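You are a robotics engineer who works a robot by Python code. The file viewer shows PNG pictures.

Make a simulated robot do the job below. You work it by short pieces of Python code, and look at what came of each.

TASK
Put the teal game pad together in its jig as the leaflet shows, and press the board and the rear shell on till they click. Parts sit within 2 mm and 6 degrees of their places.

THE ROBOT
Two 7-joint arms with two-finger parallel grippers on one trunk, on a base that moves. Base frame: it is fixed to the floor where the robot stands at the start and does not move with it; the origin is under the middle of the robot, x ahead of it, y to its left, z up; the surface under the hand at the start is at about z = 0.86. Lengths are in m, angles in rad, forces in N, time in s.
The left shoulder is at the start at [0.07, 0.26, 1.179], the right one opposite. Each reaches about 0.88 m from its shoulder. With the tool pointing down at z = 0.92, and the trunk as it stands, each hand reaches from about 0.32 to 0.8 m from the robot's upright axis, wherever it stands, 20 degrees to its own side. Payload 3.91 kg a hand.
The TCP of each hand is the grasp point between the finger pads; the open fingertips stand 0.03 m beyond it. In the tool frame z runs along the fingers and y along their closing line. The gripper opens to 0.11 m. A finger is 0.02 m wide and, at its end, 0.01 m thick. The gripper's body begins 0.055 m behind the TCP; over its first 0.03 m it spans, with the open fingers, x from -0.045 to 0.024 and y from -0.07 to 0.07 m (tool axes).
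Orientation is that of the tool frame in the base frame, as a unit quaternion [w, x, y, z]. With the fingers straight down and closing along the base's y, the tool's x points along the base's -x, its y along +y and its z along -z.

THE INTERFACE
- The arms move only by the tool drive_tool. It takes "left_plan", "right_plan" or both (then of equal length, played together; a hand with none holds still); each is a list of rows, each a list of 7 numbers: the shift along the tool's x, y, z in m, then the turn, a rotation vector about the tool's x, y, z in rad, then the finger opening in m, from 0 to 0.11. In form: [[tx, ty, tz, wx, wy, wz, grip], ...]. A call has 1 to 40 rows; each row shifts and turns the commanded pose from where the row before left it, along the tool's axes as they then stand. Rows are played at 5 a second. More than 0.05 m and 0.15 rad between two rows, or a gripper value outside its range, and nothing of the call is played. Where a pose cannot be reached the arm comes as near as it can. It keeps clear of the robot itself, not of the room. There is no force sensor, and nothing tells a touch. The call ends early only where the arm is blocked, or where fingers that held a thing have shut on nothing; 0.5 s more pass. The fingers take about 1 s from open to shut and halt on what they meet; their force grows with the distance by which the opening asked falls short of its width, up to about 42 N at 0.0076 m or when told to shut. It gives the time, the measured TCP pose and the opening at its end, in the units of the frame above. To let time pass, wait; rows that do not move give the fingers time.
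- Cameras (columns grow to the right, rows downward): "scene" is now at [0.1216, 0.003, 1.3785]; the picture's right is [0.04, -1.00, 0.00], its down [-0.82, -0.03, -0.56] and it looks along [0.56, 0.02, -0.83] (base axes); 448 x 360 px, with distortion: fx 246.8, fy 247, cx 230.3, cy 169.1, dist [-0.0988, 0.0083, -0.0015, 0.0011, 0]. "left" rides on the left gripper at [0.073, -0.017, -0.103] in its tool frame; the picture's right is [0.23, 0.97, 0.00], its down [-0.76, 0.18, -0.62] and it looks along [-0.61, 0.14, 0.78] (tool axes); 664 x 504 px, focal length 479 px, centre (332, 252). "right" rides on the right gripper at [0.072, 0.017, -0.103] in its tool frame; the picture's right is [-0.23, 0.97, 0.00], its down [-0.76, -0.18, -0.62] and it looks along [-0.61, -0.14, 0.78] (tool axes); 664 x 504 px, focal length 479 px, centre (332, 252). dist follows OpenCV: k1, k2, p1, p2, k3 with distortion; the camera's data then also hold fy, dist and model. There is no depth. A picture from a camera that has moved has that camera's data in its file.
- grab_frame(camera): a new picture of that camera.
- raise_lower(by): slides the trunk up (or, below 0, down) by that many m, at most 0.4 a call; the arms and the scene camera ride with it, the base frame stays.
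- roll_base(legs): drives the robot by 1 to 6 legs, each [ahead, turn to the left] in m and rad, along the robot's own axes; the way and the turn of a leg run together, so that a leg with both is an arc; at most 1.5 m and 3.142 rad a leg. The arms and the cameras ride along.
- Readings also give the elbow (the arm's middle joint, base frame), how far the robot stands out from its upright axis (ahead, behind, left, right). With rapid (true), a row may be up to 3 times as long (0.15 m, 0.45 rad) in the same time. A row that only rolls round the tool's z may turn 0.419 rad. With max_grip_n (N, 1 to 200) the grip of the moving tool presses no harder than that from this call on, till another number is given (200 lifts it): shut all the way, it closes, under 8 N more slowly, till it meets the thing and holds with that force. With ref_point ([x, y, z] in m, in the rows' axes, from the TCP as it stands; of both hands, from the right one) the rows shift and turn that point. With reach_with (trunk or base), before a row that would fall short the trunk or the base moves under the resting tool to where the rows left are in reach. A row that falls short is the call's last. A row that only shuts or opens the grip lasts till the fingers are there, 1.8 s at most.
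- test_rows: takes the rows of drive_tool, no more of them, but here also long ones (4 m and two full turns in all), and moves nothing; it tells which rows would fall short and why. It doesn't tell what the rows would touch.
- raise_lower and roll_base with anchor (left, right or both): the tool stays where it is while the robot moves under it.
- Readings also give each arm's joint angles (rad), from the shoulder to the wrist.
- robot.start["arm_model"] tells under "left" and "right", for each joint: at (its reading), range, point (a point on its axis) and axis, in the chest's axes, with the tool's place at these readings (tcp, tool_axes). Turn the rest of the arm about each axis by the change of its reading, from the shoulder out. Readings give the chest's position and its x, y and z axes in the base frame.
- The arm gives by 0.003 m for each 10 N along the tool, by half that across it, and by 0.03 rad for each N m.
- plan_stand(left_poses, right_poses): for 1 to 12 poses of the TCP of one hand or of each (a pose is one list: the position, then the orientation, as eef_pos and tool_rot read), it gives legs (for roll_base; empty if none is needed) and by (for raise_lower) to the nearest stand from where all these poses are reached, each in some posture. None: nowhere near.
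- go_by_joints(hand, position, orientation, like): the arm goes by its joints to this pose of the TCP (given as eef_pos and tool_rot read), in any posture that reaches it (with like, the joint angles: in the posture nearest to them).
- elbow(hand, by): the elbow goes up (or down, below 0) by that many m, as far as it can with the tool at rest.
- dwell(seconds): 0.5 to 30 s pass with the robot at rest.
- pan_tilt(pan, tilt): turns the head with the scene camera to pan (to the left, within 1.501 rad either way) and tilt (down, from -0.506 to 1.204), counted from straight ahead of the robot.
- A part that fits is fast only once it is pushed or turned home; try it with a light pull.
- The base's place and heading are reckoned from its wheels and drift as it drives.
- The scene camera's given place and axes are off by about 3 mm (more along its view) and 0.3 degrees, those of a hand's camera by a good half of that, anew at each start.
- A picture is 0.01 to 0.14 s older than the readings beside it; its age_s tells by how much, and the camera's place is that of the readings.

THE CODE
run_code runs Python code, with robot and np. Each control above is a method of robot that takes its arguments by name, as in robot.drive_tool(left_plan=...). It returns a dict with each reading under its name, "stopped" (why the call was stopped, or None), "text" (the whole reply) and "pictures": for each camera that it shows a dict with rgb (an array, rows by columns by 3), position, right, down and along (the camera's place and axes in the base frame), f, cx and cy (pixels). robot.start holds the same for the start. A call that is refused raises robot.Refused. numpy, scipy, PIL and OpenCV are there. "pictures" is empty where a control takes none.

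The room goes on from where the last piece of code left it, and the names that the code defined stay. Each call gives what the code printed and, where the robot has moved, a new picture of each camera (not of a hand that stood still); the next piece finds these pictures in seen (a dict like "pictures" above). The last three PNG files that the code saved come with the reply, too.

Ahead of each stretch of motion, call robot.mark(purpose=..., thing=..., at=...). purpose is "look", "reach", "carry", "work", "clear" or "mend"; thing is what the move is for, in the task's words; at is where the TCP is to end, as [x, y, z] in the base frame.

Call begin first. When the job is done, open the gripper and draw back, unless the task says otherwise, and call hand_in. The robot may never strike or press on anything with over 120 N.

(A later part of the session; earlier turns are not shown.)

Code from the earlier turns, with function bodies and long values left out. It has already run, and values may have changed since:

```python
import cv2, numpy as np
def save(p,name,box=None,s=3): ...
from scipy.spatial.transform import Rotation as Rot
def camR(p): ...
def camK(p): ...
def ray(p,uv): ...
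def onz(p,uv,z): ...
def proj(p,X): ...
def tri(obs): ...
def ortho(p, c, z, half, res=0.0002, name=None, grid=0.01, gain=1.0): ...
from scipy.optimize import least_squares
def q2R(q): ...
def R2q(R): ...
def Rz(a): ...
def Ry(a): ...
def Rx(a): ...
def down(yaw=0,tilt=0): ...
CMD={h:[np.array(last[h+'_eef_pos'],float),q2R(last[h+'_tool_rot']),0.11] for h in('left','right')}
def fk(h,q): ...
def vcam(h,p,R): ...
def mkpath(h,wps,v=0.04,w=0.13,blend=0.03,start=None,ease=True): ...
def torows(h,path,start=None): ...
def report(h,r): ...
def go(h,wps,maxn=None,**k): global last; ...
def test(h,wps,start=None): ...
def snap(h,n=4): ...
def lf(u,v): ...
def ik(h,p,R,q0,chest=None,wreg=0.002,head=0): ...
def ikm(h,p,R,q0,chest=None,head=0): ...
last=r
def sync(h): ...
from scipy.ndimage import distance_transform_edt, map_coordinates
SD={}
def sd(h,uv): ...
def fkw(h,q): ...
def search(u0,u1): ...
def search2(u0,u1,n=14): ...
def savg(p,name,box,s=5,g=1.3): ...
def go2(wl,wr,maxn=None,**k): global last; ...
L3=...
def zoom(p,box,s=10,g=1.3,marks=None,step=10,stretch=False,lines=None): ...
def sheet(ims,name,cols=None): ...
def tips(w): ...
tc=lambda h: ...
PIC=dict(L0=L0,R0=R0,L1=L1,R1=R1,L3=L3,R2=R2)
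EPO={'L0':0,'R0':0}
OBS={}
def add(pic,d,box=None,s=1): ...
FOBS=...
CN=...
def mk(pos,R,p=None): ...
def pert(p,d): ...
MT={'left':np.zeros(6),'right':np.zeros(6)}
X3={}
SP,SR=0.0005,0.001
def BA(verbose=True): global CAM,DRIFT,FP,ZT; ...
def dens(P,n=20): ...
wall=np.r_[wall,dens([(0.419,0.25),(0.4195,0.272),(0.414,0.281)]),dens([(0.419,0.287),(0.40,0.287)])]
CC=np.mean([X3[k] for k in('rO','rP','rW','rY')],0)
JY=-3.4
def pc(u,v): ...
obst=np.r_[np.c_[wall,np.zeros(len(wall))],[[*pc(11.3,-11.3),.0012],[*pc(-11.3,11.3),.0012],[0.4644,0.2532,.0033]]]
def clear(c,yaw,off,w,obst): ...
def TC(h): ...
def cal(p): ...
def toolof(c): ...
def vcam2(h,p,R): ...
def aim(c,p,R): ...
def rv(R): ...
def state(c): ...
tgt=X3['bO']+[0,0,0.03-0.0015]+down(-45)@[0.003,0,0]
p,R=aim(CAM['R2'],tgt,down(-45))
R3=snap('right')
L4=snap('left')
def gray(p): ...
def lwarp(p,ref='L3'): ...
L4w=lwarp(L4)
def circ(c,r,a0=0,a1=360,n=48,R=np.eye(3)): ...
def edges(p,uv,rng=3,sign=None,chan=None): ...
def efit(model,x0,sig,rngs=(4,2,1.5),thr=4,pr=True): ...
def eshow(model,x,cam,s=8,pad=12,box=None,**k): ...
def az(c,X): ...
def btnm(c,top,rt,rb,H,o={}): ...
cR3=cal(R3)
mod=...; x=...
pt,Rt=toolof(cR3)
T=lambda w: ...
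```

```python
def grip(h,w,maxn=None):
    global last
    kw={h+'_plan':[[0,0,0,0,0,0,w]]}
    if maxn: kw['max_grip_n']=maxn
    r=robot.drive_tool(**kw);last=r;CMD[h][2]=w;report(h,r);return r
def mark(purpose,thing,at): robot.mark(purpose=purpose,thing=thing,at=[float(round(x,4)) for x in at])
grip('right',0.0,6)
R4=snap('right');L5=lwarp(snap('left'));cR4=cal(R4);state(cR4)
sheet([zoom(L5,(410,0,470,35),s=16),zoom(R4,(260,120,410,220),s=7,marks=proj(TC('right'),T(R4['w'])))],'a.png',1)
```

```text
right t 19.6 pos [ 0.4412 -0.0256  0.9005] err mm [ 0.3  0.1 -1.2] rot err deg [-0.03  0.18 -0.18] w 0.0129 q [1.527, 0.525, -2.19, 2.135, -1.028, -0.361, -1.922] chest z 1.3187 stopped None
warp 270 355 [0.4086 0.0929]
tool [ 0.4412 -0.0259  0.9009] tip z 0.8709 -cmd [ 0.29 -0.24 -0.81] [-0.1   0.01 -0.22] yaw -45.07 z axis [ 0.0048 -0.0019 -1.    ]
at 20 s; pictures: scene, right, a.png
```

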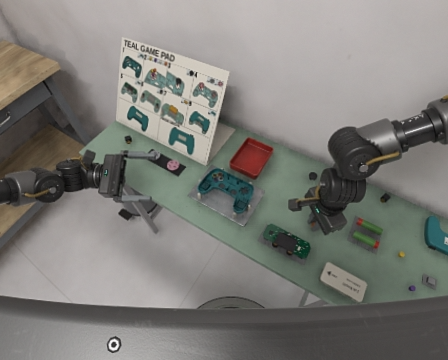

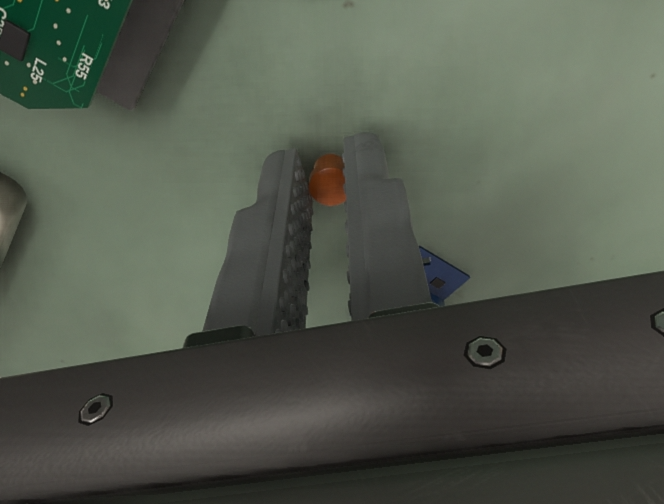

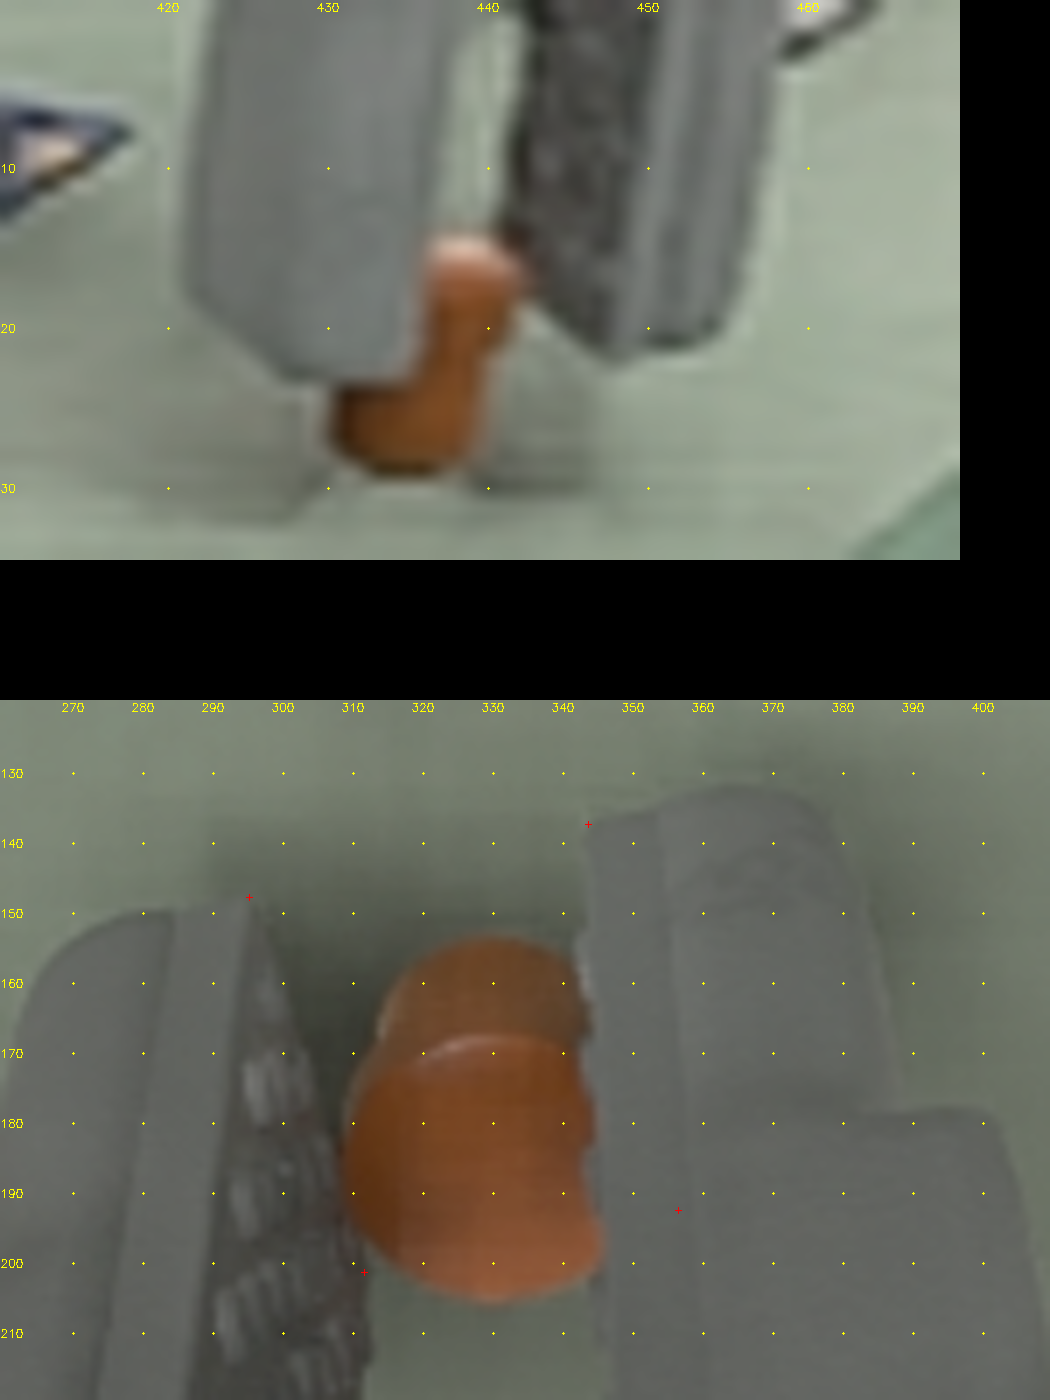

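```python
def gos(h,wps,**k):
    t=test(h,wps)
    assert 'every row' in t['text'],'not in reach'
    return go(h,wps,**k)
def intool(p):
    c=TC(p['h']);c['rgb']=p['rgb'];return c
# held button in the tool frame, z flipped so that 'down' is -z
FL=np.diag([-1.,1,-1])
def toolcam(p):
    t=TC(p['h']);c=mk(FL@t['position'],FL@camR(t));c['rgb']=p['rgb'];return c
def heldbtn(p,x0,zt,show=None,**k):
    c=toolcam(p);o=dict(mask=lambda uv:uv[:,0]<340);o.update(k)
    def mod(x):
        m=btnm(c,[x[0],x[1],-zt],0.0068,0.0055,0.0112,o);m[2]=(c,m[2][1]+[x[2],x[3],0],o);return m
    x=efit(mod,[-x0[0],x0[1],0,0],[.002,.001,.001,.001],rngs=(4,2,1.5));print('top in tool',-x[0]*1000,x[1]*1000,'bottom rel',-x[2]*1000,x[3]*1000)
    return np.array([-x[0]-x[2],x[1]+x[3],zt+0.0112]),eshow(mod,x,c,box=(280,130,380,220),s=6)
hb,im0=heldbtn(R4,(-0.0045,0),0.0277)
Rg=down(4);tg=np.r_[X3['rO'][:2],0.955]-Rg@[hb[0],hb[1],0]
mark("carry","orange button",tg-[0,0,0.028])
r=gos('right',[(CMD['right'][0]+[0,0,0.06],None,None,0.025),(tg+[0,-0.03,0.01],Rg,None),(tg,Rg,None,0.025)])
R5=snap('right');L6=lwarp(snap('left'));cR5=cal(R5);state(cR5)
hb,im1=heldbtn(R5,(-0.0045,0),0.0277)
sheet([im0,im1],'a.png');savg(R5,'r.png',(0,0,664,340),s=2.5)
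```

```text
fit [ 0.0044  0.     -0.0001 -0.0001] sd [0.     0.     0.     0.0001] n 56 med|res| 0.10 inl 0.96
top in tool -4.440808254327214 0.029862354778466663 bottom rel 0.0979067279725982 -0.089345039356192
every row is in reach
right t 22.5 pos [0.46   0.285  0.9569] err mm [-0.4  2.8  1.9] rot err deg [-0.01  0.23  0.13] w 0.0129 q [1.642, -0.223, -2.157, 1.18, -1.026, 0.286, -2.84] chest z 1.3186 stopped None
warp 228 355 [0.6052 0.0333]
tool [0.4589 0.2846 0.9585] tip z 0.9285 -cmd [-1.45  2.39  3.49] [0.   0.16 0.1 ] yaw 4.10 z axis [-0.0028  0.     -1.    ]
fit [ 0.0044  0.0001 -0.0003 -0.    ] sd [0.     0.     0.     0.0001] n 56 med|res| 0.11 inl 0.96
top in tool -4.425748825020764 0.06516871365780932 bottom rel 0.27555158069788915 -0.022007742738948878
at 22 s; pictures: scene, right, a.png, r.png
```

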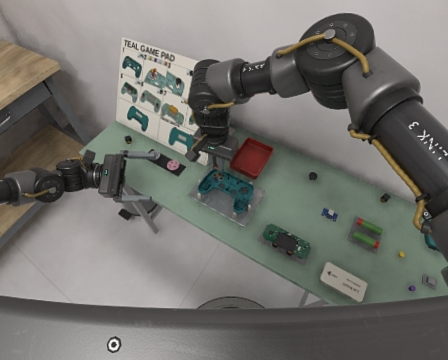

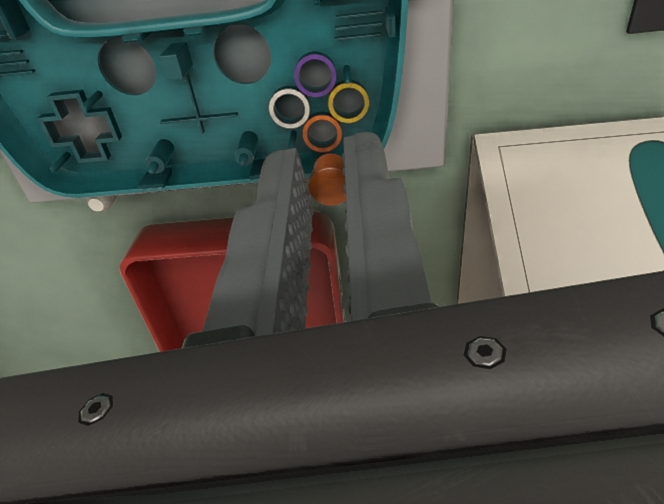

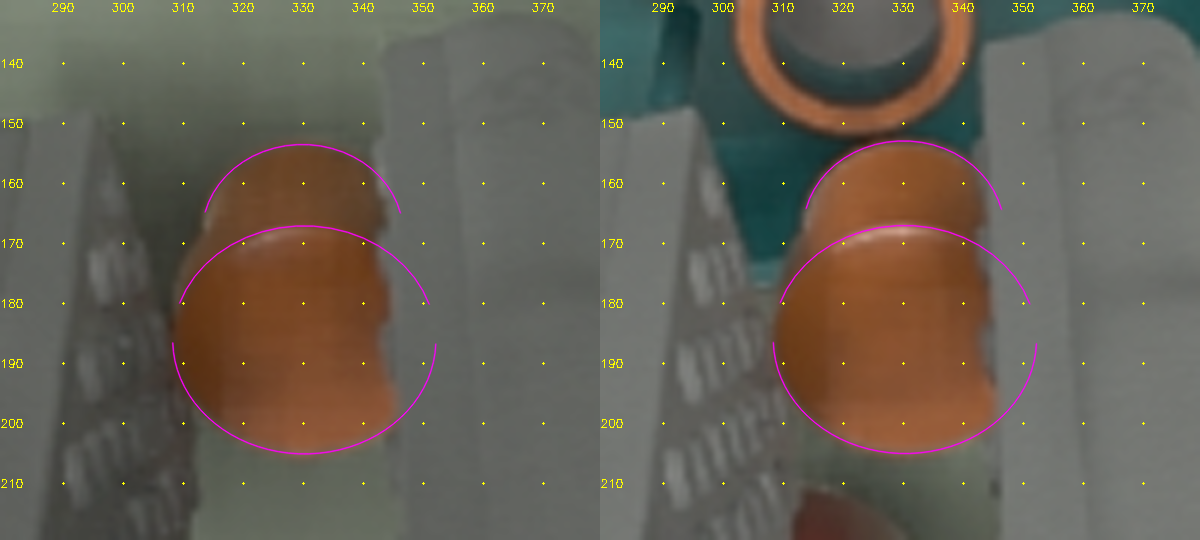

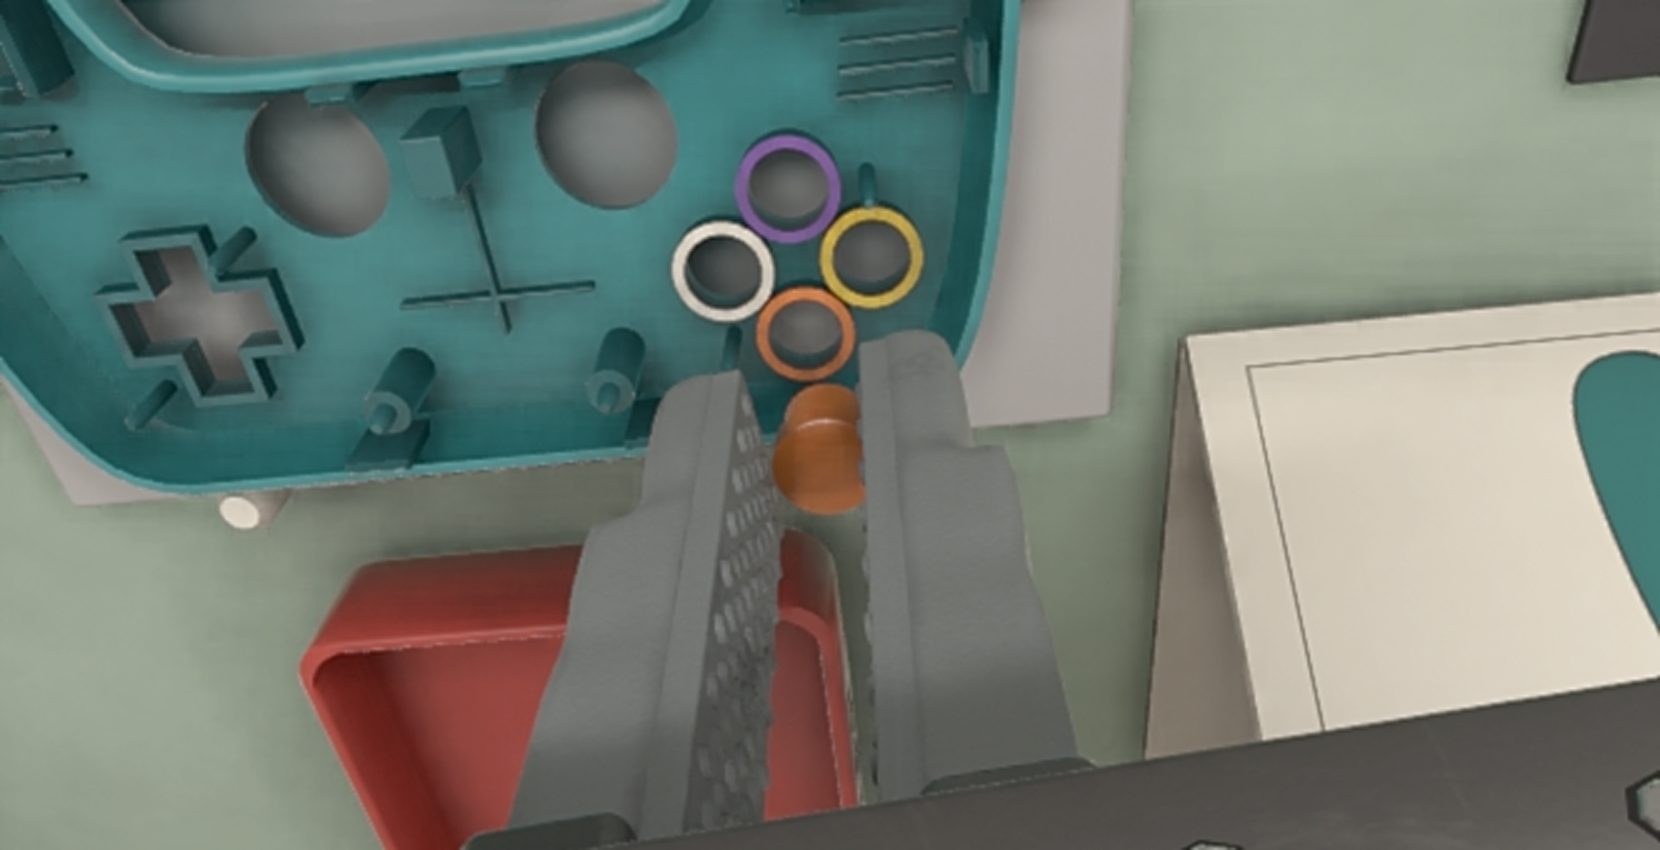

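```python
PIC['R5']=R5;PIC['R3']=R3
def ringfit(c,X,rngs=(4,2,1.5)):
    mod=lambda x:[(c,circ([x[0],x[1],X[2]],x[2]),dict(chan=(1,-0.3,-0.3),sign=SG)),(c,circ([x[0],x[1],X[2]],x[3]),dict(chan=(1,-0.3,-0.3),sign=-SG))]
    x=efit(mod,[X[0],X[1],0.0059,0.0077],[.002,.002,.0003,.0003],rngs=rngs,pr=False);return x,mod
SG=1
add('R5',dict(rP=(788,188),rW=(722,271),rY=(871,257),rO=(806,333),pegFR=(238,512),plFL=(1109,413),plFR=(76,504)),(0,0),2.5)
ims=[]
for k in('R5','L3','L0','L1','R1'):
    c=CAM.get(k) or cal(PIC[k])
    for n in('rP','rW','rY','rO'):
        X=onz(c,OBS[(k,n)],0.8862) if k=='R5' else X3[n];x,mod=ringfit(c,X,(3,1.5) if k=='R5' else (1.5,1));uv=proj(c,[x[0],x[1],X[2]]);print(k,n,(x*1000).round(2),(uv-OBS[(k,n)]).round(2));OBS[(k,n)]=uv
sheet([zoom(R5,(30,80,130,180),s=8,stretch=True),zoom(R5,(225,55,365,180),s=7,g=1.6)],'a.png')
sheet([zoom(R5,(110,20,250,195),s=7,g=1.6)],'b.png')
pt,Rt=toolof(cR5)
sheet([zoom(L6,(205,30,335,160),s=9,marks=proj(L6,np.r_[pt+T(0.0129)@Rt.T,[pt+Rt@hb]]))],'c.png')
```

```text
R5 rP [441.81 282.64   5.64   9.39] [-0.38 -3.61]
R5 rW [453.79 271.42   5.9    7.95] [2.22 0.22]
R5 rY [454.76 291.66   5.9    7.76] [-3.36  0.03]
R5 rO [465.77 281.25   5.9    8.58] [-0.02  1.21]
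L3 rP [442.26 284.23   6.53   7.1 ] [-0.57  0.57]
L3 rW [452.25 274.43   5.78   7.86] [-0.49  1.68]
L3 rY [453.43 295.03   6.55   6.71] [0.6  0.76]
L3 rO [465.55 280.35   6.02   7.6 ] [ 0.77 -1.65]
L0 rP [442.   282.28   5.85   7.75] [-1.36 -1.09]
L0 rW [451.68 271.62   6.12   7.4 ] [ 0.09 -1.67]
L0 rY [453.59 292.31   5.85   7.59] [-1.96 -1.18]
L0 rO [462.74 282.24   5.78   7.43] [ 0.83 -1.93]
L1 rP [442.37 283.47   6.84   6.33] [ 0.13 -0.51]
L1 rW [453.35 272.12   7.7    7.7 ] [0.07 0.17]
L1 rY [454.61 294.05   7.75   5.34] [0.14 0.14]
L1 rO [464.96 282.45   7.79   7.7 ] [0.18 0.13]
R1 rP [441.69 282.67   5.78   7.74] [ 1.4 -0.7]
R1 rW [452.96 271.93   7.3    5.78] [-0.28 -0.35]
R1 rY [454.7  294.55   8.08   7.7 ] [-0.1   0.28]
R1 rO [465.15 282.92   8.     7.7 ] [-0.26  0.26]
at 22 s; pictures: a.png, b.png, c.png
```

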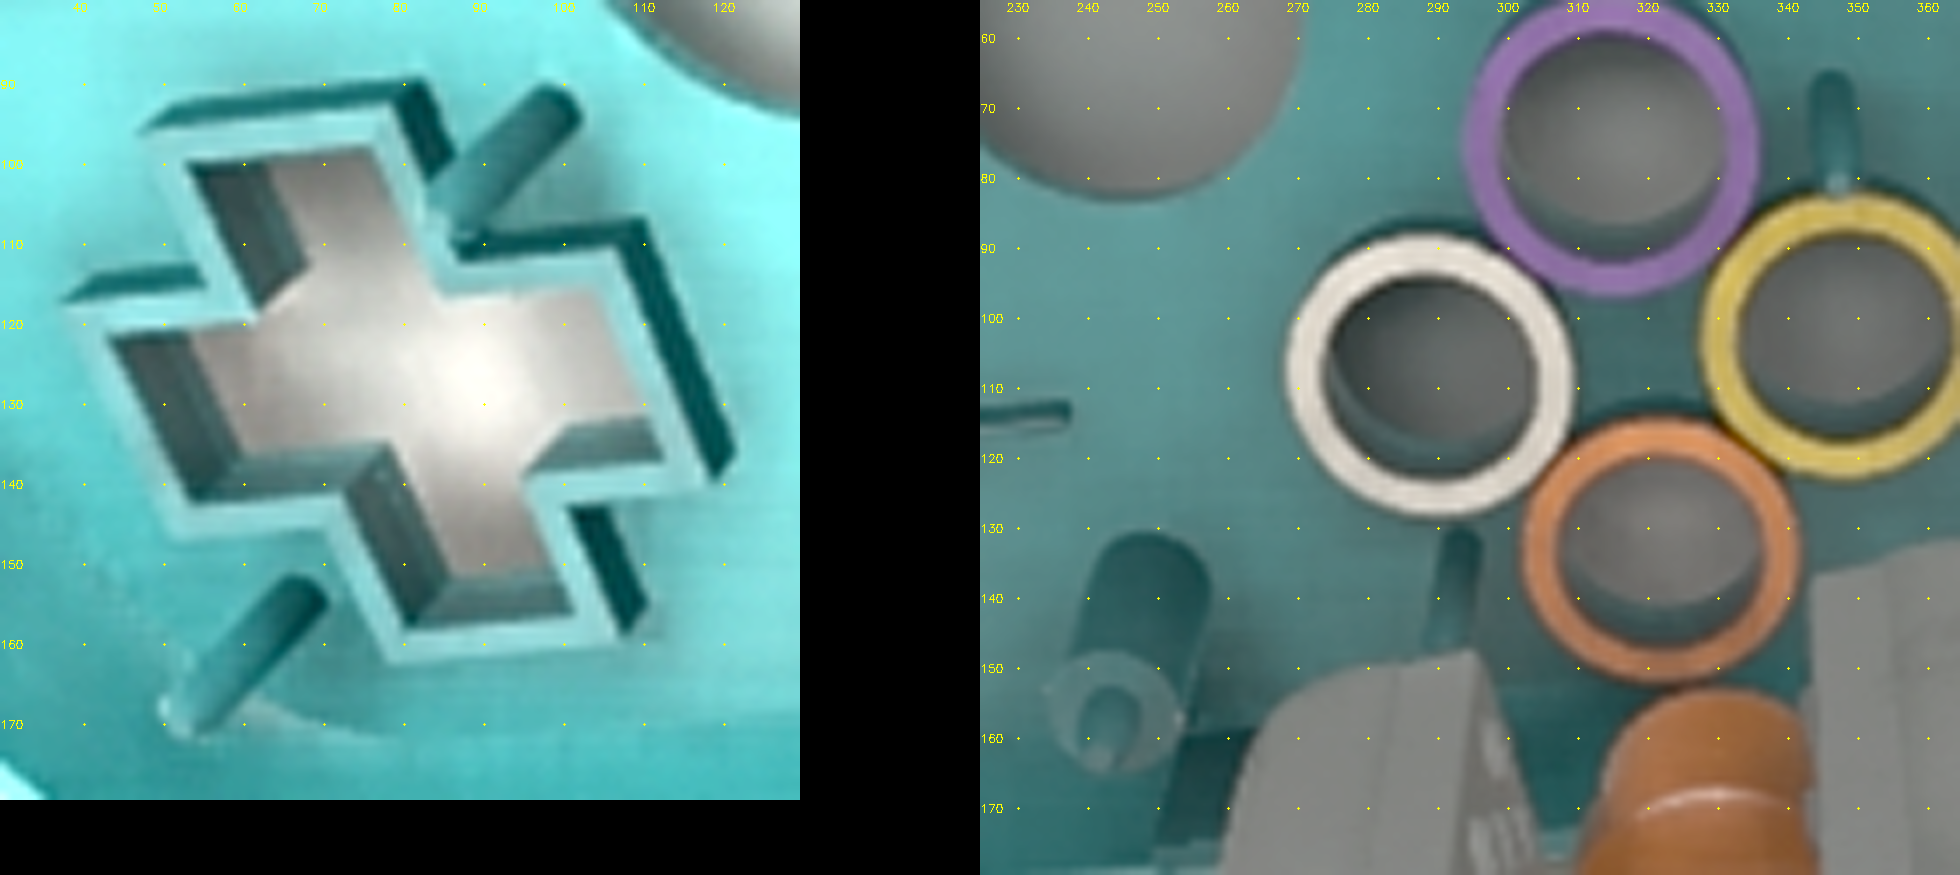

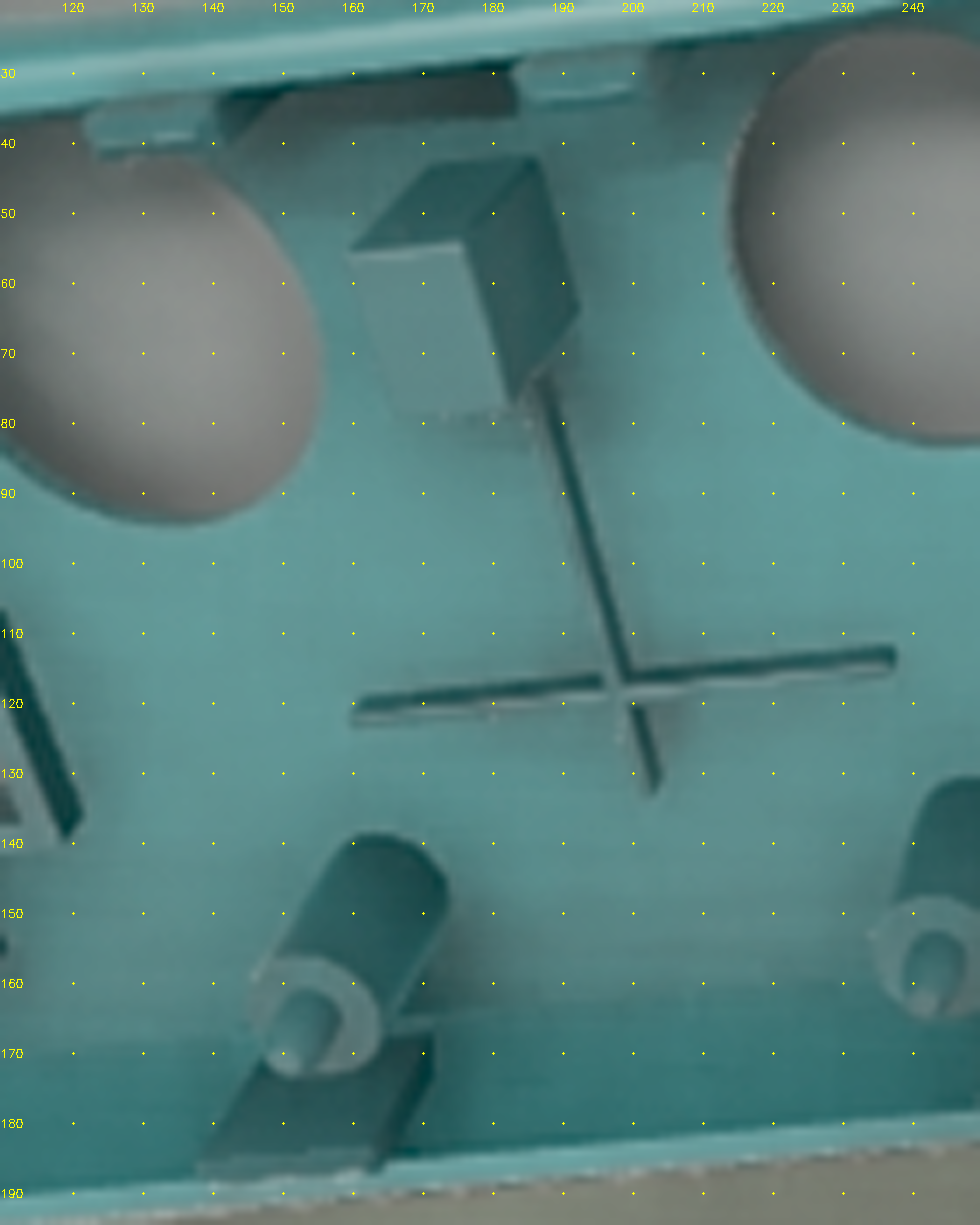

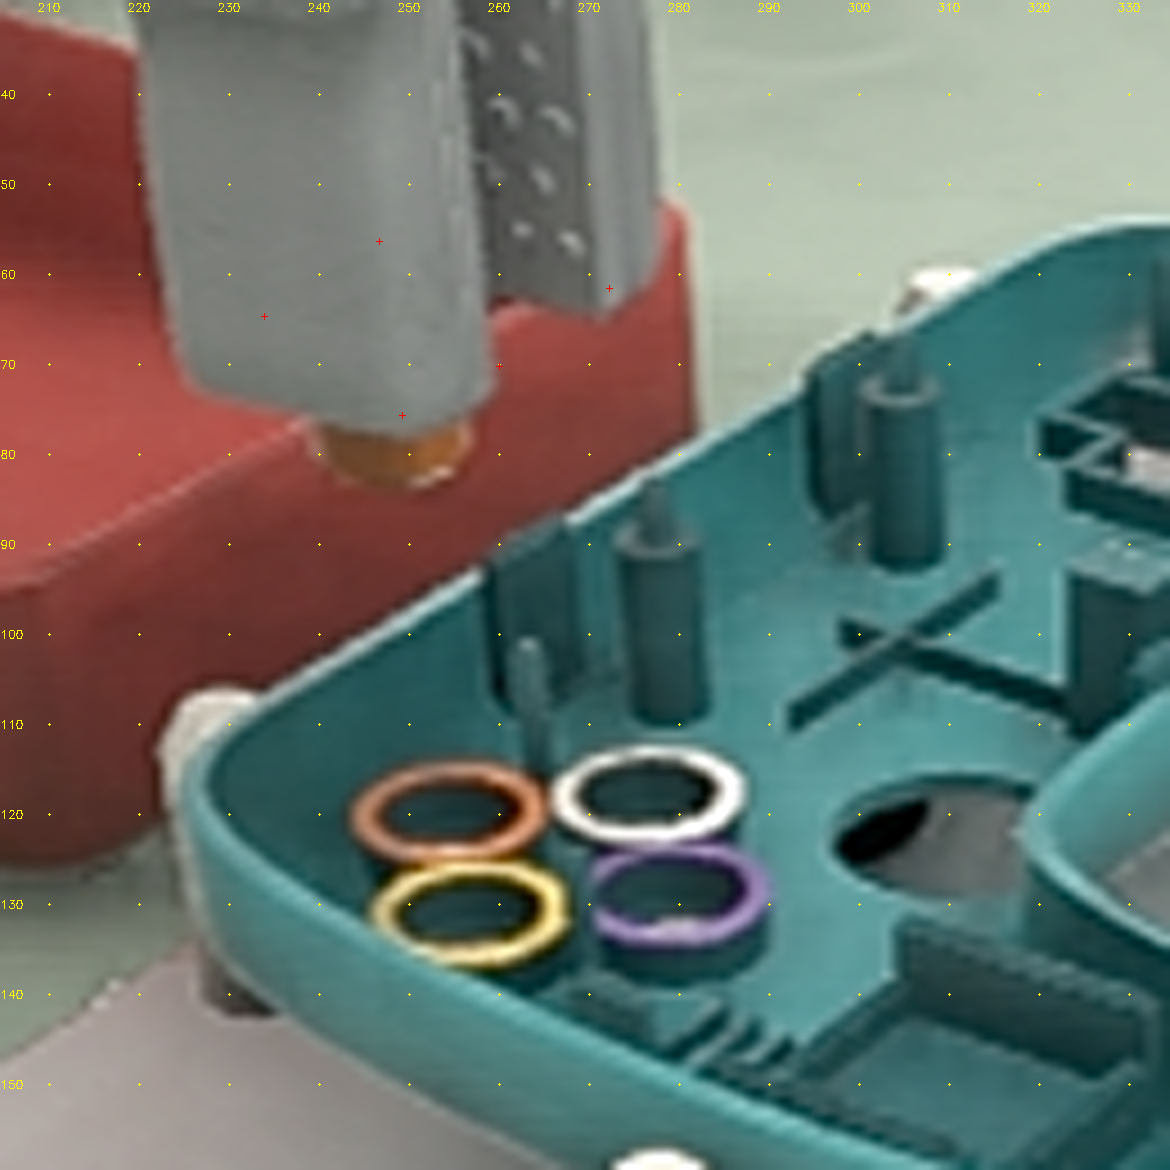

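```python
SG=-1
add('R5',dict(rP=(788,188),rW=(722,271),rY=(871,257),rO=(806,333)),(0,0),2.5)
for k in('R5','L3','L0','L1','R1'):
    c=CAM.get(k) or cal(PIC[k])
    for n in('rP','rW','rY','rO'):
        X=onz(c,OBS[(k,n)],0.8862) if k=='R5' else X3[n];x,mod=ringfit(c,X,(3,1.5) if k=='R5' else (1.5,1));uv=proj(c,[x[0],x[1],X[2]]);print(k,n,(x*1000).round(2),(uv-proj(c,X)).round(2));OBS[(k,n)]=uv
add('R5',dict(pinBN=(347.2,81.6),pinDN=(85.2,107.7),pinDF=(52.4,169.6),postL=(243.9,156.4),postLt=(242,162.5),postR=(154.8,164.7),postRt=(151.3,170.7),blNR=(159.5,55.3),blNL=(175.5,53.8),blFL=(182.5,78.3),
  cNR=(46.5,96.2),cNL=(78.3,92.8),cLN=(106.2,110.3),cLF=(119,139.7),cFL=(107.7,159.3),cFR=(78.3,162.5),cRF=(52,147),cRN=(36.8,117.5)))
add('L3',dict(pinBN=(278.9,132.4),blFL=(322.8,92),blNL=(331.5,95.2),blNR=(335.6,92.3),cLF=(322.5,82.3),cLN=(335,84.7),cNL=(347.8,83.7),cNR=(355.5,78.3),cRN=(352.3,73),cRF=(340.5,69.8),cFR=(328.3,70.7),cFL=(319.8,76)))
add('R2',dict(bO=(329.6,93.25)));add('R3',dict(bO=(329.05,189.07)))
g=gray(R3).astype(float)[0:16,340:361];w=np.clip(np.median(g)-g-3,0,None);yy,xx=np.mgrid[0:16,340:361];OBS[('R3','t_B')]=np.array([(w*xx).sum(),(w*yy).sum()])/w.sum();print(OBS[('R3','t_B')],proj(cR3,X3['t_B']))
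TOBS=[('L3','R5',.0129,-1,1,(271.5,64.7)),('L3','R3',.029,-1,-1,(447.3,16.1)),('L3','R3',.029,-1,1,(454.6,21.7)),('L3','R3',.029,1,1,(428.6,24.3))]
def BA(verbose=True):
    global ZT,FP,CAM,DRIFT
    pics=[k for k in PIC if any(o[0]==k for o in OBS)];names=sorted({n for _,n in OBS});names=[n for n in names if sum(o[1]==n for o in OBS)>=2]
    for n in names:
        if n not in X3: X3[n]=tri([(cal(PIC[k]),uv) for (k,m),uv in OBS.items() if m==n])[0]
    per={k:([names.index(n) for (kk,n) in OBS if kk==k and n in names],np.array([uv for (kk,n),uv in OBS.items() if kk==k and n in names])) for k in pics}
    sg=np.array([0.15 if n in('rP','rW','rY','rO') or n.startswith('e_') else 0.4 for n in names])
    x0=np.r_[MT['left'],MT['right'],0,0,0,0.01,0.0008,0.03,0.86,np.zeros(6*len(pics)),np.ravel([X3[n] for n in names])]
    def cams(x):
        out={}
        for i,k in enumerate(pics):
            p=PIC[k];c=pert(p,(x[0:6] if p['h']=='left' else x[6:12])+x[19+6*i:25+6*i])
            if k in EPO: R=Rz(np.degrees(x[14]));c=mk(R@c['position']+[x[12],x[13],0],R@camR(c),c)
            out[k]=c
        return out
    def f(x):
        C=cams(x);X=x[19+6*len(pics):].reshape(-1,3);res=[]
        for k in pics: res.append(((proj(C[k],X[per[k][0]])-per[k][1])/sg[per[k][0],None]).ravel())
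        tcs={h:pert(mk(*CN[h]),x[0:6] if h=='left' else x[6:12]) for h in CN}
        for h,w,sy,sx,uv in FOBS: res.append((proj(tcs[h],[sx*x[15],sy*(w/2+x[16]),x[17]])-uv)/0.7)
        for v,o,w,sy,sx,uv in TOBS:
            t=tcs[PIC[o]['h']];P=C[o]['position']+camR(C[o])@camR(t).T@(np.array([sx*x[15],sy*(w/2+x[16]),x[17]])-t['position']);res.append((proj(C[v],P)-uv)/0.4)
        s=np.array([.0017,.0017,.004,.003,.003,.003]);res+=[x[0:6]/s,x[6:12]/s,x[12:15]/[.005,.005,.02],(x[15:18]-[.01,.0008,.03])/[.0005,.001,.0005]]
        res.append((x[19:19+6*len(pics)].reshape(-1,6)/([SP]*3+[SR]*3)).ravel())
        res.append(np.array([(X[i,2]-x[18])/0.0001 for i,n in enumerate(names) if n.startswith('t_')]))
        return np.concatenate(res)
    s=least_squares(f,x0,x_scale=0.001,loss='soft_l1',f_scale=2.0,max_nfev=20);x=s.x
    sig=np.sqrt(np.diag(np.linalg.inv(s.jac.T@s.jac)))
    MT['left'],MT['right']=x[0:6],x[6:12];ZT=x[18];FP=x[15:18];CAM=cams(x);DRIFT=x[12:15];X=x[19+6*len(pics):].reshape(-1,3)
    for i,n in enumerate(names): X3[n]=X[i]
    print('cost',s.cost,'n',len(s.fun)-len(x));print('mount L',x[0:6]*1000,sig[0:6].round(4)*1000,'\nmount R',x[6:12]*1000,sig[6:12].round(4)*1000,'\ndrift',x[12:15],'finger',FP,'table',ZT,sig[18])
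    for i,k in enumerate(pics):
        e=proj(CAM[k],X[per[k][0]])-per[k][1];print(k,'d',(x[19+6*i:25+6*i]*1000).round(1),'rms %.2f'%np.sqrt((e**2).mean()),[(names[j],ee.round(1).tolist()) for j,ee in zip(per[k][0],e) if abs(ee).max()>0.9])
    if verbose:
        for i,n in enumerate(names): print(n,X[i],(sig[19+6*len(pics)+3*i:][:3]*1000).round(1))
SP,SR=0.0008,0.0015
BA(False)
CC=np.mean([X3[k] for k in('rO','rP','rW','rY')],0);DC=np.mean([X3[k] for k in X3 if k[0]=='c'],0)
JY=np.degrees(np.arctan2(-(CC-DC)[0],(CC-DC)[1]));J0=(CC+DC)/2;J0[2]=CC[2];print('JY',JY,'J0',J0)
toJ=lambda X:(np.array(X)-J0)@Rz(JY)*1000
for n in X3: print(n,toJ(X3[n]).round(2))
state(CAM['R5'])
```

```text
R5 rP [443.39 282.46   5.91   7.57] [-0.1   0.91]
R5 rW [453.84 270.69   5.83   7.61] [0.32 0.66]
R5 rY [455.13 292.89   5.85   7.6 ] [0.06 0.46]
R5 rO [465.58 281.15   5.85   7.6 ] [-0.36  0.78]
L3 rP [443.47 282.98   5.44   7.57] [-0.71 -0.57]
L3 rW [453.62 271.81   5.42   7.71] [-0.09 -0.37]
L3 rY [454.67 293.89   5.35   7.59] [ 0.02 -0.4 ]
L3 rO [464.61 282.8    5.24   7.73] [-0.17  0.24]
L0 rP [443.18 284.18   5.64   7.6 ] [0.58 0.81]
L0 rW [453.43 272.38   5.6    7.64] [0.09 0.22]
L0 rY [454.54 294.37   5.52   7.69] [-0.05  0.2 ]
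L0 rO [464.81 282.57   5.44   7.73] [0.07 0.13]
L1 rP [443.33 283.74   5.47   7.63] [-0.09  0.68]
L1 rW [453.38 272.17   5.42   7.72] [-0.1   0.05]
L1 rY [454.61 294.04   5.35   7.76] [-0.34  0.  ]
L1 rO [464.79 282.47   5.16   7.84] [-0.03  0.06]
R1 rP [443.46 284.7    5.22   7.93] [0.69 0.89]
R1 rW [453.54 272.64   5.08   7.97] [0.22 0.29]
R1 rY [454.75 294.57   4.95   8.12] [0.03 0.32]
R1 rO [464.98 282.92   4.68   8.05] [0.25 0.28]
[349.7619   5.3533] [357.3402   2.8851]
cost 110.3866783310173 n 166
mount L [ 0.8011  0.6144 -4.9529 -5.3873  0.7205 -1.1907] [0.3 0.4 0.6 1.7 1.4 1.3] 
mount R [ 1.5547 -0.3169  3.2248 -2.5902 -0.6234  0.4912] [0.3 0.4 0.6 1.8 1.6 1.2] 
drift [ 0.0001 -0.0007  0.0059] finger [0.0097 0.0009 0.0302] table 0.8600204957131807 0.0006632045781975372
L0 d [ 0.1 -0.3 -0.2  0.4 -0.2  0.1] rms 0.24 []
R0 d [ 0.1  0.5  0.  -0.8  0.2  0.1] rms 0.10 []
L1 d [ 0.3  0.1 -0.8  0.4 -0.7 -0.6] rms 0.19 []
R1 d [-0.4 -0.1  0.1  0.1 -0.9 -0.6] rms 0.36 [('pegNL', [0.1, 1.4]), ('plNR', [0.1, -1.0]), ('postR', [0.3, 1.0])]
L3 d [ 0.8 -0.3  0.2 -1.8  1.7  1.3] rms 1.61 [('pinBN', [-12.8, -0.2])]
R2 d [ 0.3  0.2  0.1 -0.2  0.2  0.1] rms 0.02 []
R5 d [ 0.4 -0.9  0.9  0.2  0.6 -0.2] rms 0.12 []
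R3 d [ 1.  -0.2 -0.3  0.1  0.1  0.6] rms 0.18 []
JY -3.2316138325638377 J0 [0.4511 0.2365 0.8864]
bO [   8.34 -265.42  -13.39]
dpad [ 163.24 -204.52  -13.83]
pegFL [30.17 49.2   5.44]
pegFR [ 30.57 -50.4    4.57]
pegL [-39.08  83.43   4.88]
pegNL [-79.99  60.01   4.89]
pegNR [-79.99 -59.94   4.73]
pegR [-38.79 -83.33   3.65]
pinBF [11.38 34.64  9.12]
pinDF [ 11.08 -57.14   9.15]
plFL [ 40.98  97.14 -21.23]
plFR [ 40.23 -96.41 -20.67]
plNL [-90.42  96.72 -20.89]
plNR [-91.15 -95.75 -21.39]
postL [12.19 16.89 10.71]
postR [ 12.16 -17.07  10.64]
postRt [ 11.97 -16.66  15.61]
rO [10.98 46.    0.02]
rP [-10.99  46.03   0.  ]
rW [ 0.02 35.   -0.05]
rY [-0.01 56.99  0.03]
t_A [-99.19  16.11 -26.33]
t_B [ -15.08 -222.07  -26.32]
t_C [  52.48 -139.99  -26.34]
t_D [195.22 -99.36 -26.33]
blFL [-18.22   2.99  11.16]
blNL [-25.94   2.92  10.75]
blNR [-26.04  -2.32  10.88]
cFL [ 13.43 -39.9   -0.43]
cFR [ 13.54 -52.12  -0.39]
cLF [  6.07 -32.68  -1.17]
cLN [ -6.24 -32.33   0.07]
cNL [-13.49 -39.94  -0.17]
cNR [-13.43 -52.03  -0.24]
cRF [  6.11 -59.54  -0.52]
cRN [ -6.   -59.5   -0.33]
pinBN [-8.52 57.19  1.69]
pinDN [-11.2  -34.36   9.41]
postLt [12.35 16.91 15.04]
tool [0.4588 0.2851 0.9572] tip z 0.9272 -cmd [-1.53  2.85  2.22] [0.02 0.17 0.13] yaw 4.13 z axis [-0.003   0.0004 -1.    ]
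at 22 s; pictures: none, as the robot has not moved
```

```python
del OBS[('L3','pinBN')];del X3['pinBN']
RJ=Rz(JY)
def J(u,v,z=0): return J0+RJ@np.array([u,v,z])/1000
def Js(P): return J0+np.array(P,float)@RJ.T/1000
BT=dict(O=(11,46),P=(-11,46),W=(0,35),Y=(0,57))
def fingermask(p,pad=3):
    m=np.zeros((504,664),np.uint8);t=TC(p['h']);w=p['w']
    for s in(-1,1):
        for (z0,z1,th,xx) in((0.0305,0.008,0.0115,0.0102),(0.012,-0.06,0.018,0.0115)):
            P=[(x,s*(w/2+y),z) for x in(-xx,xx) for y in(0,th) for z in(z0,z1)]
            cv2.fillConvexPoly(m,cv2.convexHull(proj(t,P).astype(np.int32)),1)
    cv2.fillPoly(m,[np.array([(0,375),(664,268),(664,504),(0,504)] if p['h']=='right' else [(0,255),(664,360),(664,504),(0,504)])],1)
    m=cv2.dilate(m,np.ones((2*pad+1,2*pad+1),np.uint8));return m
def mfun(m): return lambda uv:m[np.clip(uv[:,1].round().astype(int),0,503),np.clip(uv[:,0].round().astype(int),0,663)]==0
def locjig(p,rings='OPWY',hide=(),tops='',ztop=3.7,extra=()):
    c0=cal(p);m=fingermask(p)
    for (x,y,r_) in hide: cv2.circle(m,(int(x),int(y)),int(r_),1,-1)
    mf=mfun(m);cur=[]
    for n in rings:
        cur+=[(circ(J(*BT[n]),0.00587),dict(chan=(1,-.3,-.3),sign=-1,mask=mf)),(circ(J(*BT[n]),0.0076),dict(chan=(1,-.3,-.3),sign=1,mask=mf))]
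    for n in tops:
        a=az(c0,J(*BT[n]));cur+=[(circ(J(*BT[n],ztop),0.0068,a+95,a+265,24),dict(mask=mf))]
    for v in(17,-17): cur+=[(circ(J(12.1,v,10.75),0.0034,n=24),dict(mask=mf))]
    for e in extra: cur+=[(e,dict(mask=mf))]
    ctr=toolof(c0)[0]+[0,0,-0.04]
    def cam(x): Rr=cv2.Rodrigues(x[3:6])[0];return mk(ctr+Rr@(c0['position']-ctr)+x[:3],Rr@camR(c0),c0)
    mod=lambda x:(lambda c:[(c,a,o) for a,o in cur])(cam(x))
    x=efit(mod,np.r_[DJ[p['h']],0,0,0],[.0006]*3+[.001]*3,rngs=(4,2,1.5),thr=2.5);c=cam(x);c['dx']=x;state(c)
    return c,eshow(mod,x,c0,box=(240,80,420,230),s=6)
DJ={'right':toolof(CAM['R5'])[0]-toolof(cal(R5))[0],'left':np.zeros(3)};print(DJ)
c,im=locjig(R5,hide=[(330,170,20)])
hb,_=heldbtn(R5,(-0.0045,0),0.0280);pt,Rt=toolof(c);print('bottom in J',toJ(pt+Rt@hb),'in L',proj(CAM['L3'],pt+Rt@hb))
Rg=down(4);tg=J(11,46,15.5)-Rg@[hb[0],hb[1],FP[2]]
p,R=aim(c,tg,Rg)
r=go('right',[(p,R,None,0.012)])
def lookbtn(x0,zt,rings,tops=''):
    global Rn,Ln,c,hb,pt,Rt
    Rn=snap('right');Ln=lwarp(snap('left'));hb,im1=heldbtn(Rn,x0,zt);u=proj(TC('right'),[hb,hb-[0,0,0.011]])
    c,im=locjig(Rn,rings,[(*u[0],20),(*u[1],25)],tops);pt,Rt=toolof(c);print('bottom in J',toJ(pt+Rt@hb),'tips z',toJ(pt+Rt@[0,0,FP[2]])[2])
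    b=pt+Rt@hb;a=az(Ln,b)
    sheet([im,zoom(Ln,(215,70,315,160),s=10,marks=proj(Ln,pt+T(Rn['w'])@Rt.T),lines=[proj(Ln,circ(b,0.0055,a-90,a+90))])],'a.png')
lookbtn((-0.0045,0),0.028,'OPWY');R6=Rn
```

```text
{'right': array([-0.0001,  0.0005, -0.0013]), 'left': array([0., 0., 0.])}
fit [-0.0004  0.0005 -0.0006  0.0008 -0.0004  0.0008] sd [0.     0.     0.0001 0.001  0.001  0.0006] n 412 med|res| 0.17 inl 0.96
tool [0.4586 0.2851 0.9579] tip z 0.9279 -cmd [-1.82  2.88  2.87] [0.04 0.14 0.14] yaw 4.14 z axis [-0.0024  0.0008 -1.    ]
fit [ 0.0044  0.0001 -0.0003 -0.    ] sd [0.     0.     0.     0.0001] n 56 med|res| 0.10 inl 0.96
top in tool -4.434288995761009 0.1065511369041907 bottom rel 0.2684824958282744 -0.039019090628899994
bottom in J [ 8.6791 49.5447 32.309 ] in L [248.4893  77.7547]
right t 23.6 pos [0.4634 0.2792 0.9296] err mm [1.  0.6 0.4] rot err deg [ 0.28  0.03 -0.19] w 0.0129 q [1.592, -0.218, -2.187, 1.162, -0.993, 0.246, -2.841] chest z 1.3186 stopped None
warp 197 355 [0.4692 0.0123]
fit [ 0.0044  0.0001 -0.0001 -0.0001] sd [0.     0.     0.0001 0.0001] n 53 med|res| 0.14 inl 0.77
top in tool -4.4342824690984415 0.0682367502555603 bottom rel 0.08456148368064995 -0.05449162638624393
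fit [-0.0008 -0.0005 -0.      0.0008  0.0002  0.0008] sd [0.     0.     0.0001 0.001  0.001  0.0007] n 284 med|res| 0.16 inl 0.96
tool [0.4618 0.279  0.9302] tip z 0.9002 -cmd [-0.57  0.44  0.96] [ 0.3  -0.12 -0.13] yaw 3.72 z axis [ 0.0045  0.0045 -1.    ]
bottom in J [12.7472 43.7726  4.6324] tips z 13.587553549868625
at 24 s; pictures: scene, right
```

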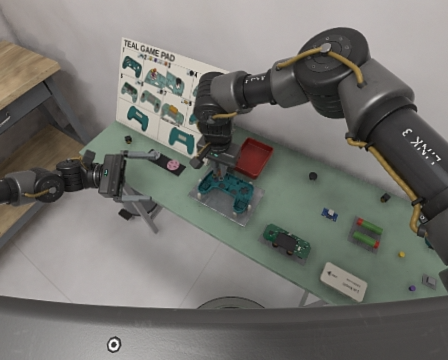

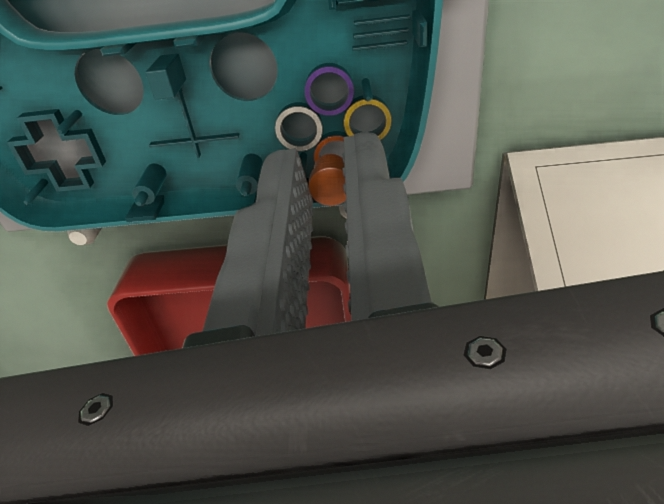

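View /workdir/runs/start0/a.png

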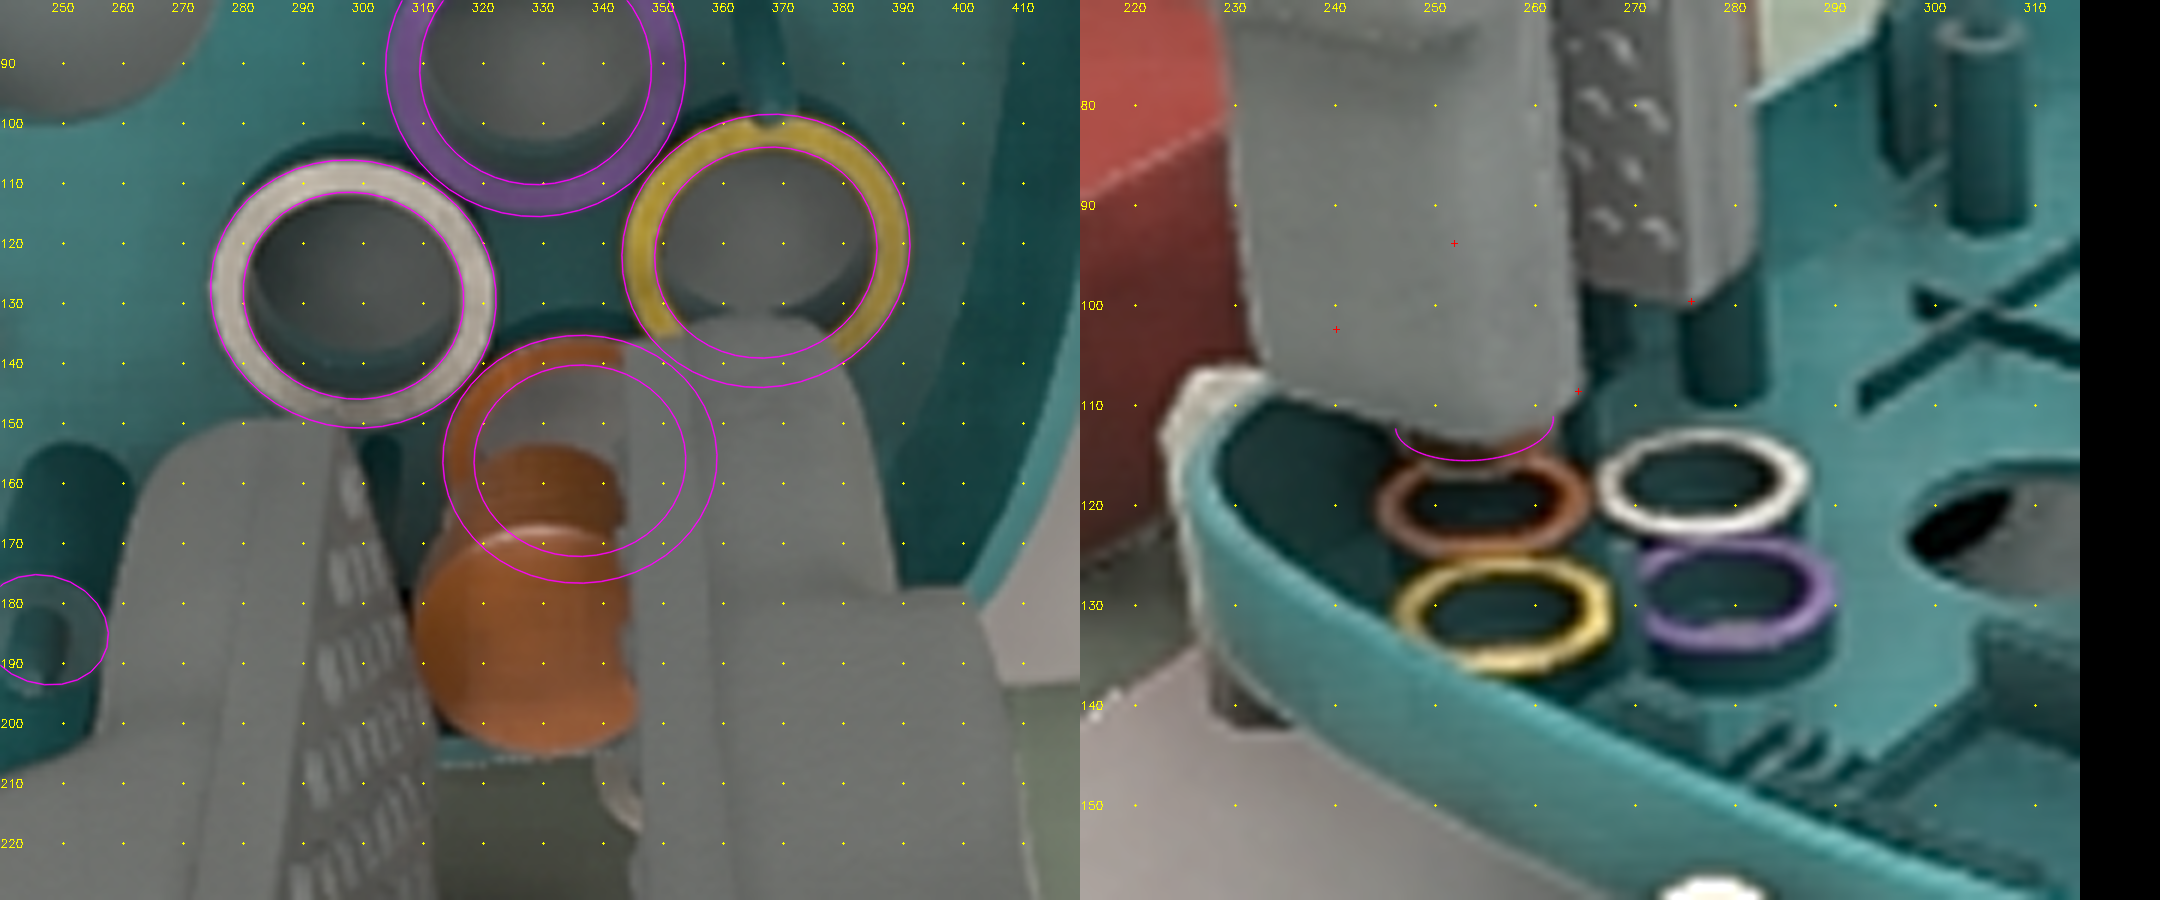

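```python
def nudge(h,d,dR=None,n=2,wait=2,g=None,maxn=None):
    global last
    p,R,g0=CMD[h];g=g0 if g is None else g;rvv=np.zeros(3) if dR is None else Rot.from_matrix(dR).as_rotvec()
    path=[(p+np.array(d)*s,Rot.from_rotvec(rvv*s).as_matrix()@R,g0+(g-g0)*s) for s in list(np.arange(1,n+1)/n)+[1]*wait]
    kw={h+'_plan':torows(h,path)}
    if maxn: kw['max_grip_n']=maxn
    r=robot.drive_tool(**kw);last=r;CMD[h]=list(path[-1]);report(h,r)
    if r['stopped']: print(r['text'])
    return r
d=J(11,46,3.6)-(pt+Rt@hb);print(d*1000)
nudge('right',d)
lookbtn((-0.0045,0),0.028,'OPWY');state(cal(R6));state(cal(Rn))
```

```text
[-1.6188  2.3224 -1.0324]
right t 24.7 pos [0.4596 0.2813 0.9293] err mm [-1.2  0.4  1.1] rot err deg [ 0.28  0.03 -0.19] w 0.0129 q [1.59, -0.225, -2.187, 1.157, -0.995, 0.248, -2.84] chest z 1.3185 stopped None
warp 187 355 [0.4531 0.0062]
fit [ 0.0044  0.     -0.      0.0001] sd [0.     0.0001 0.0001 0.0001] n 56 med|res| 0.16 inl 0.89
top in tool -4.420709770142154 0.013596601104724129 bottom rel 0.04816326144353506 0.07428588337439794
fit [-0.0011 -0.001   0.0007  0.0008  0.0002  0.0003] sd [0.     0.     0.0001 0.001  0.001  0.0007] n 260 med|res| 0.17 inl 0.94
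tool [0.4601 0.2809 0.9298] tip z 0.8998 -cmd [-0.63 -0.    1.6 ] [ 0.38 -0.12 -0.14] yaw 3.71 z axis [ 0.0045  0.0058 -1.    ]
bottom in J [10.9759 45.6754  4.2492] tips z 13.203636314986777
tool [0.4626 0.2796 0.9302] tip z 0.9002 -cmd [0.22 0.97 1.  ] [ 0.26 -0.13 -0.18] yaw 3.68 z axis [ 0.0047  0.0037 -1.    ]
tool [0.4612 0.2819 0.9291] tip z 0.8991 -cmd [0.45 1.   0.91] [ 0.33 -0.13 -0.16] yaw 3.70 z axis [ 0.0047  0.0049 -1.    ]
at 25 s; pictures: scene
```

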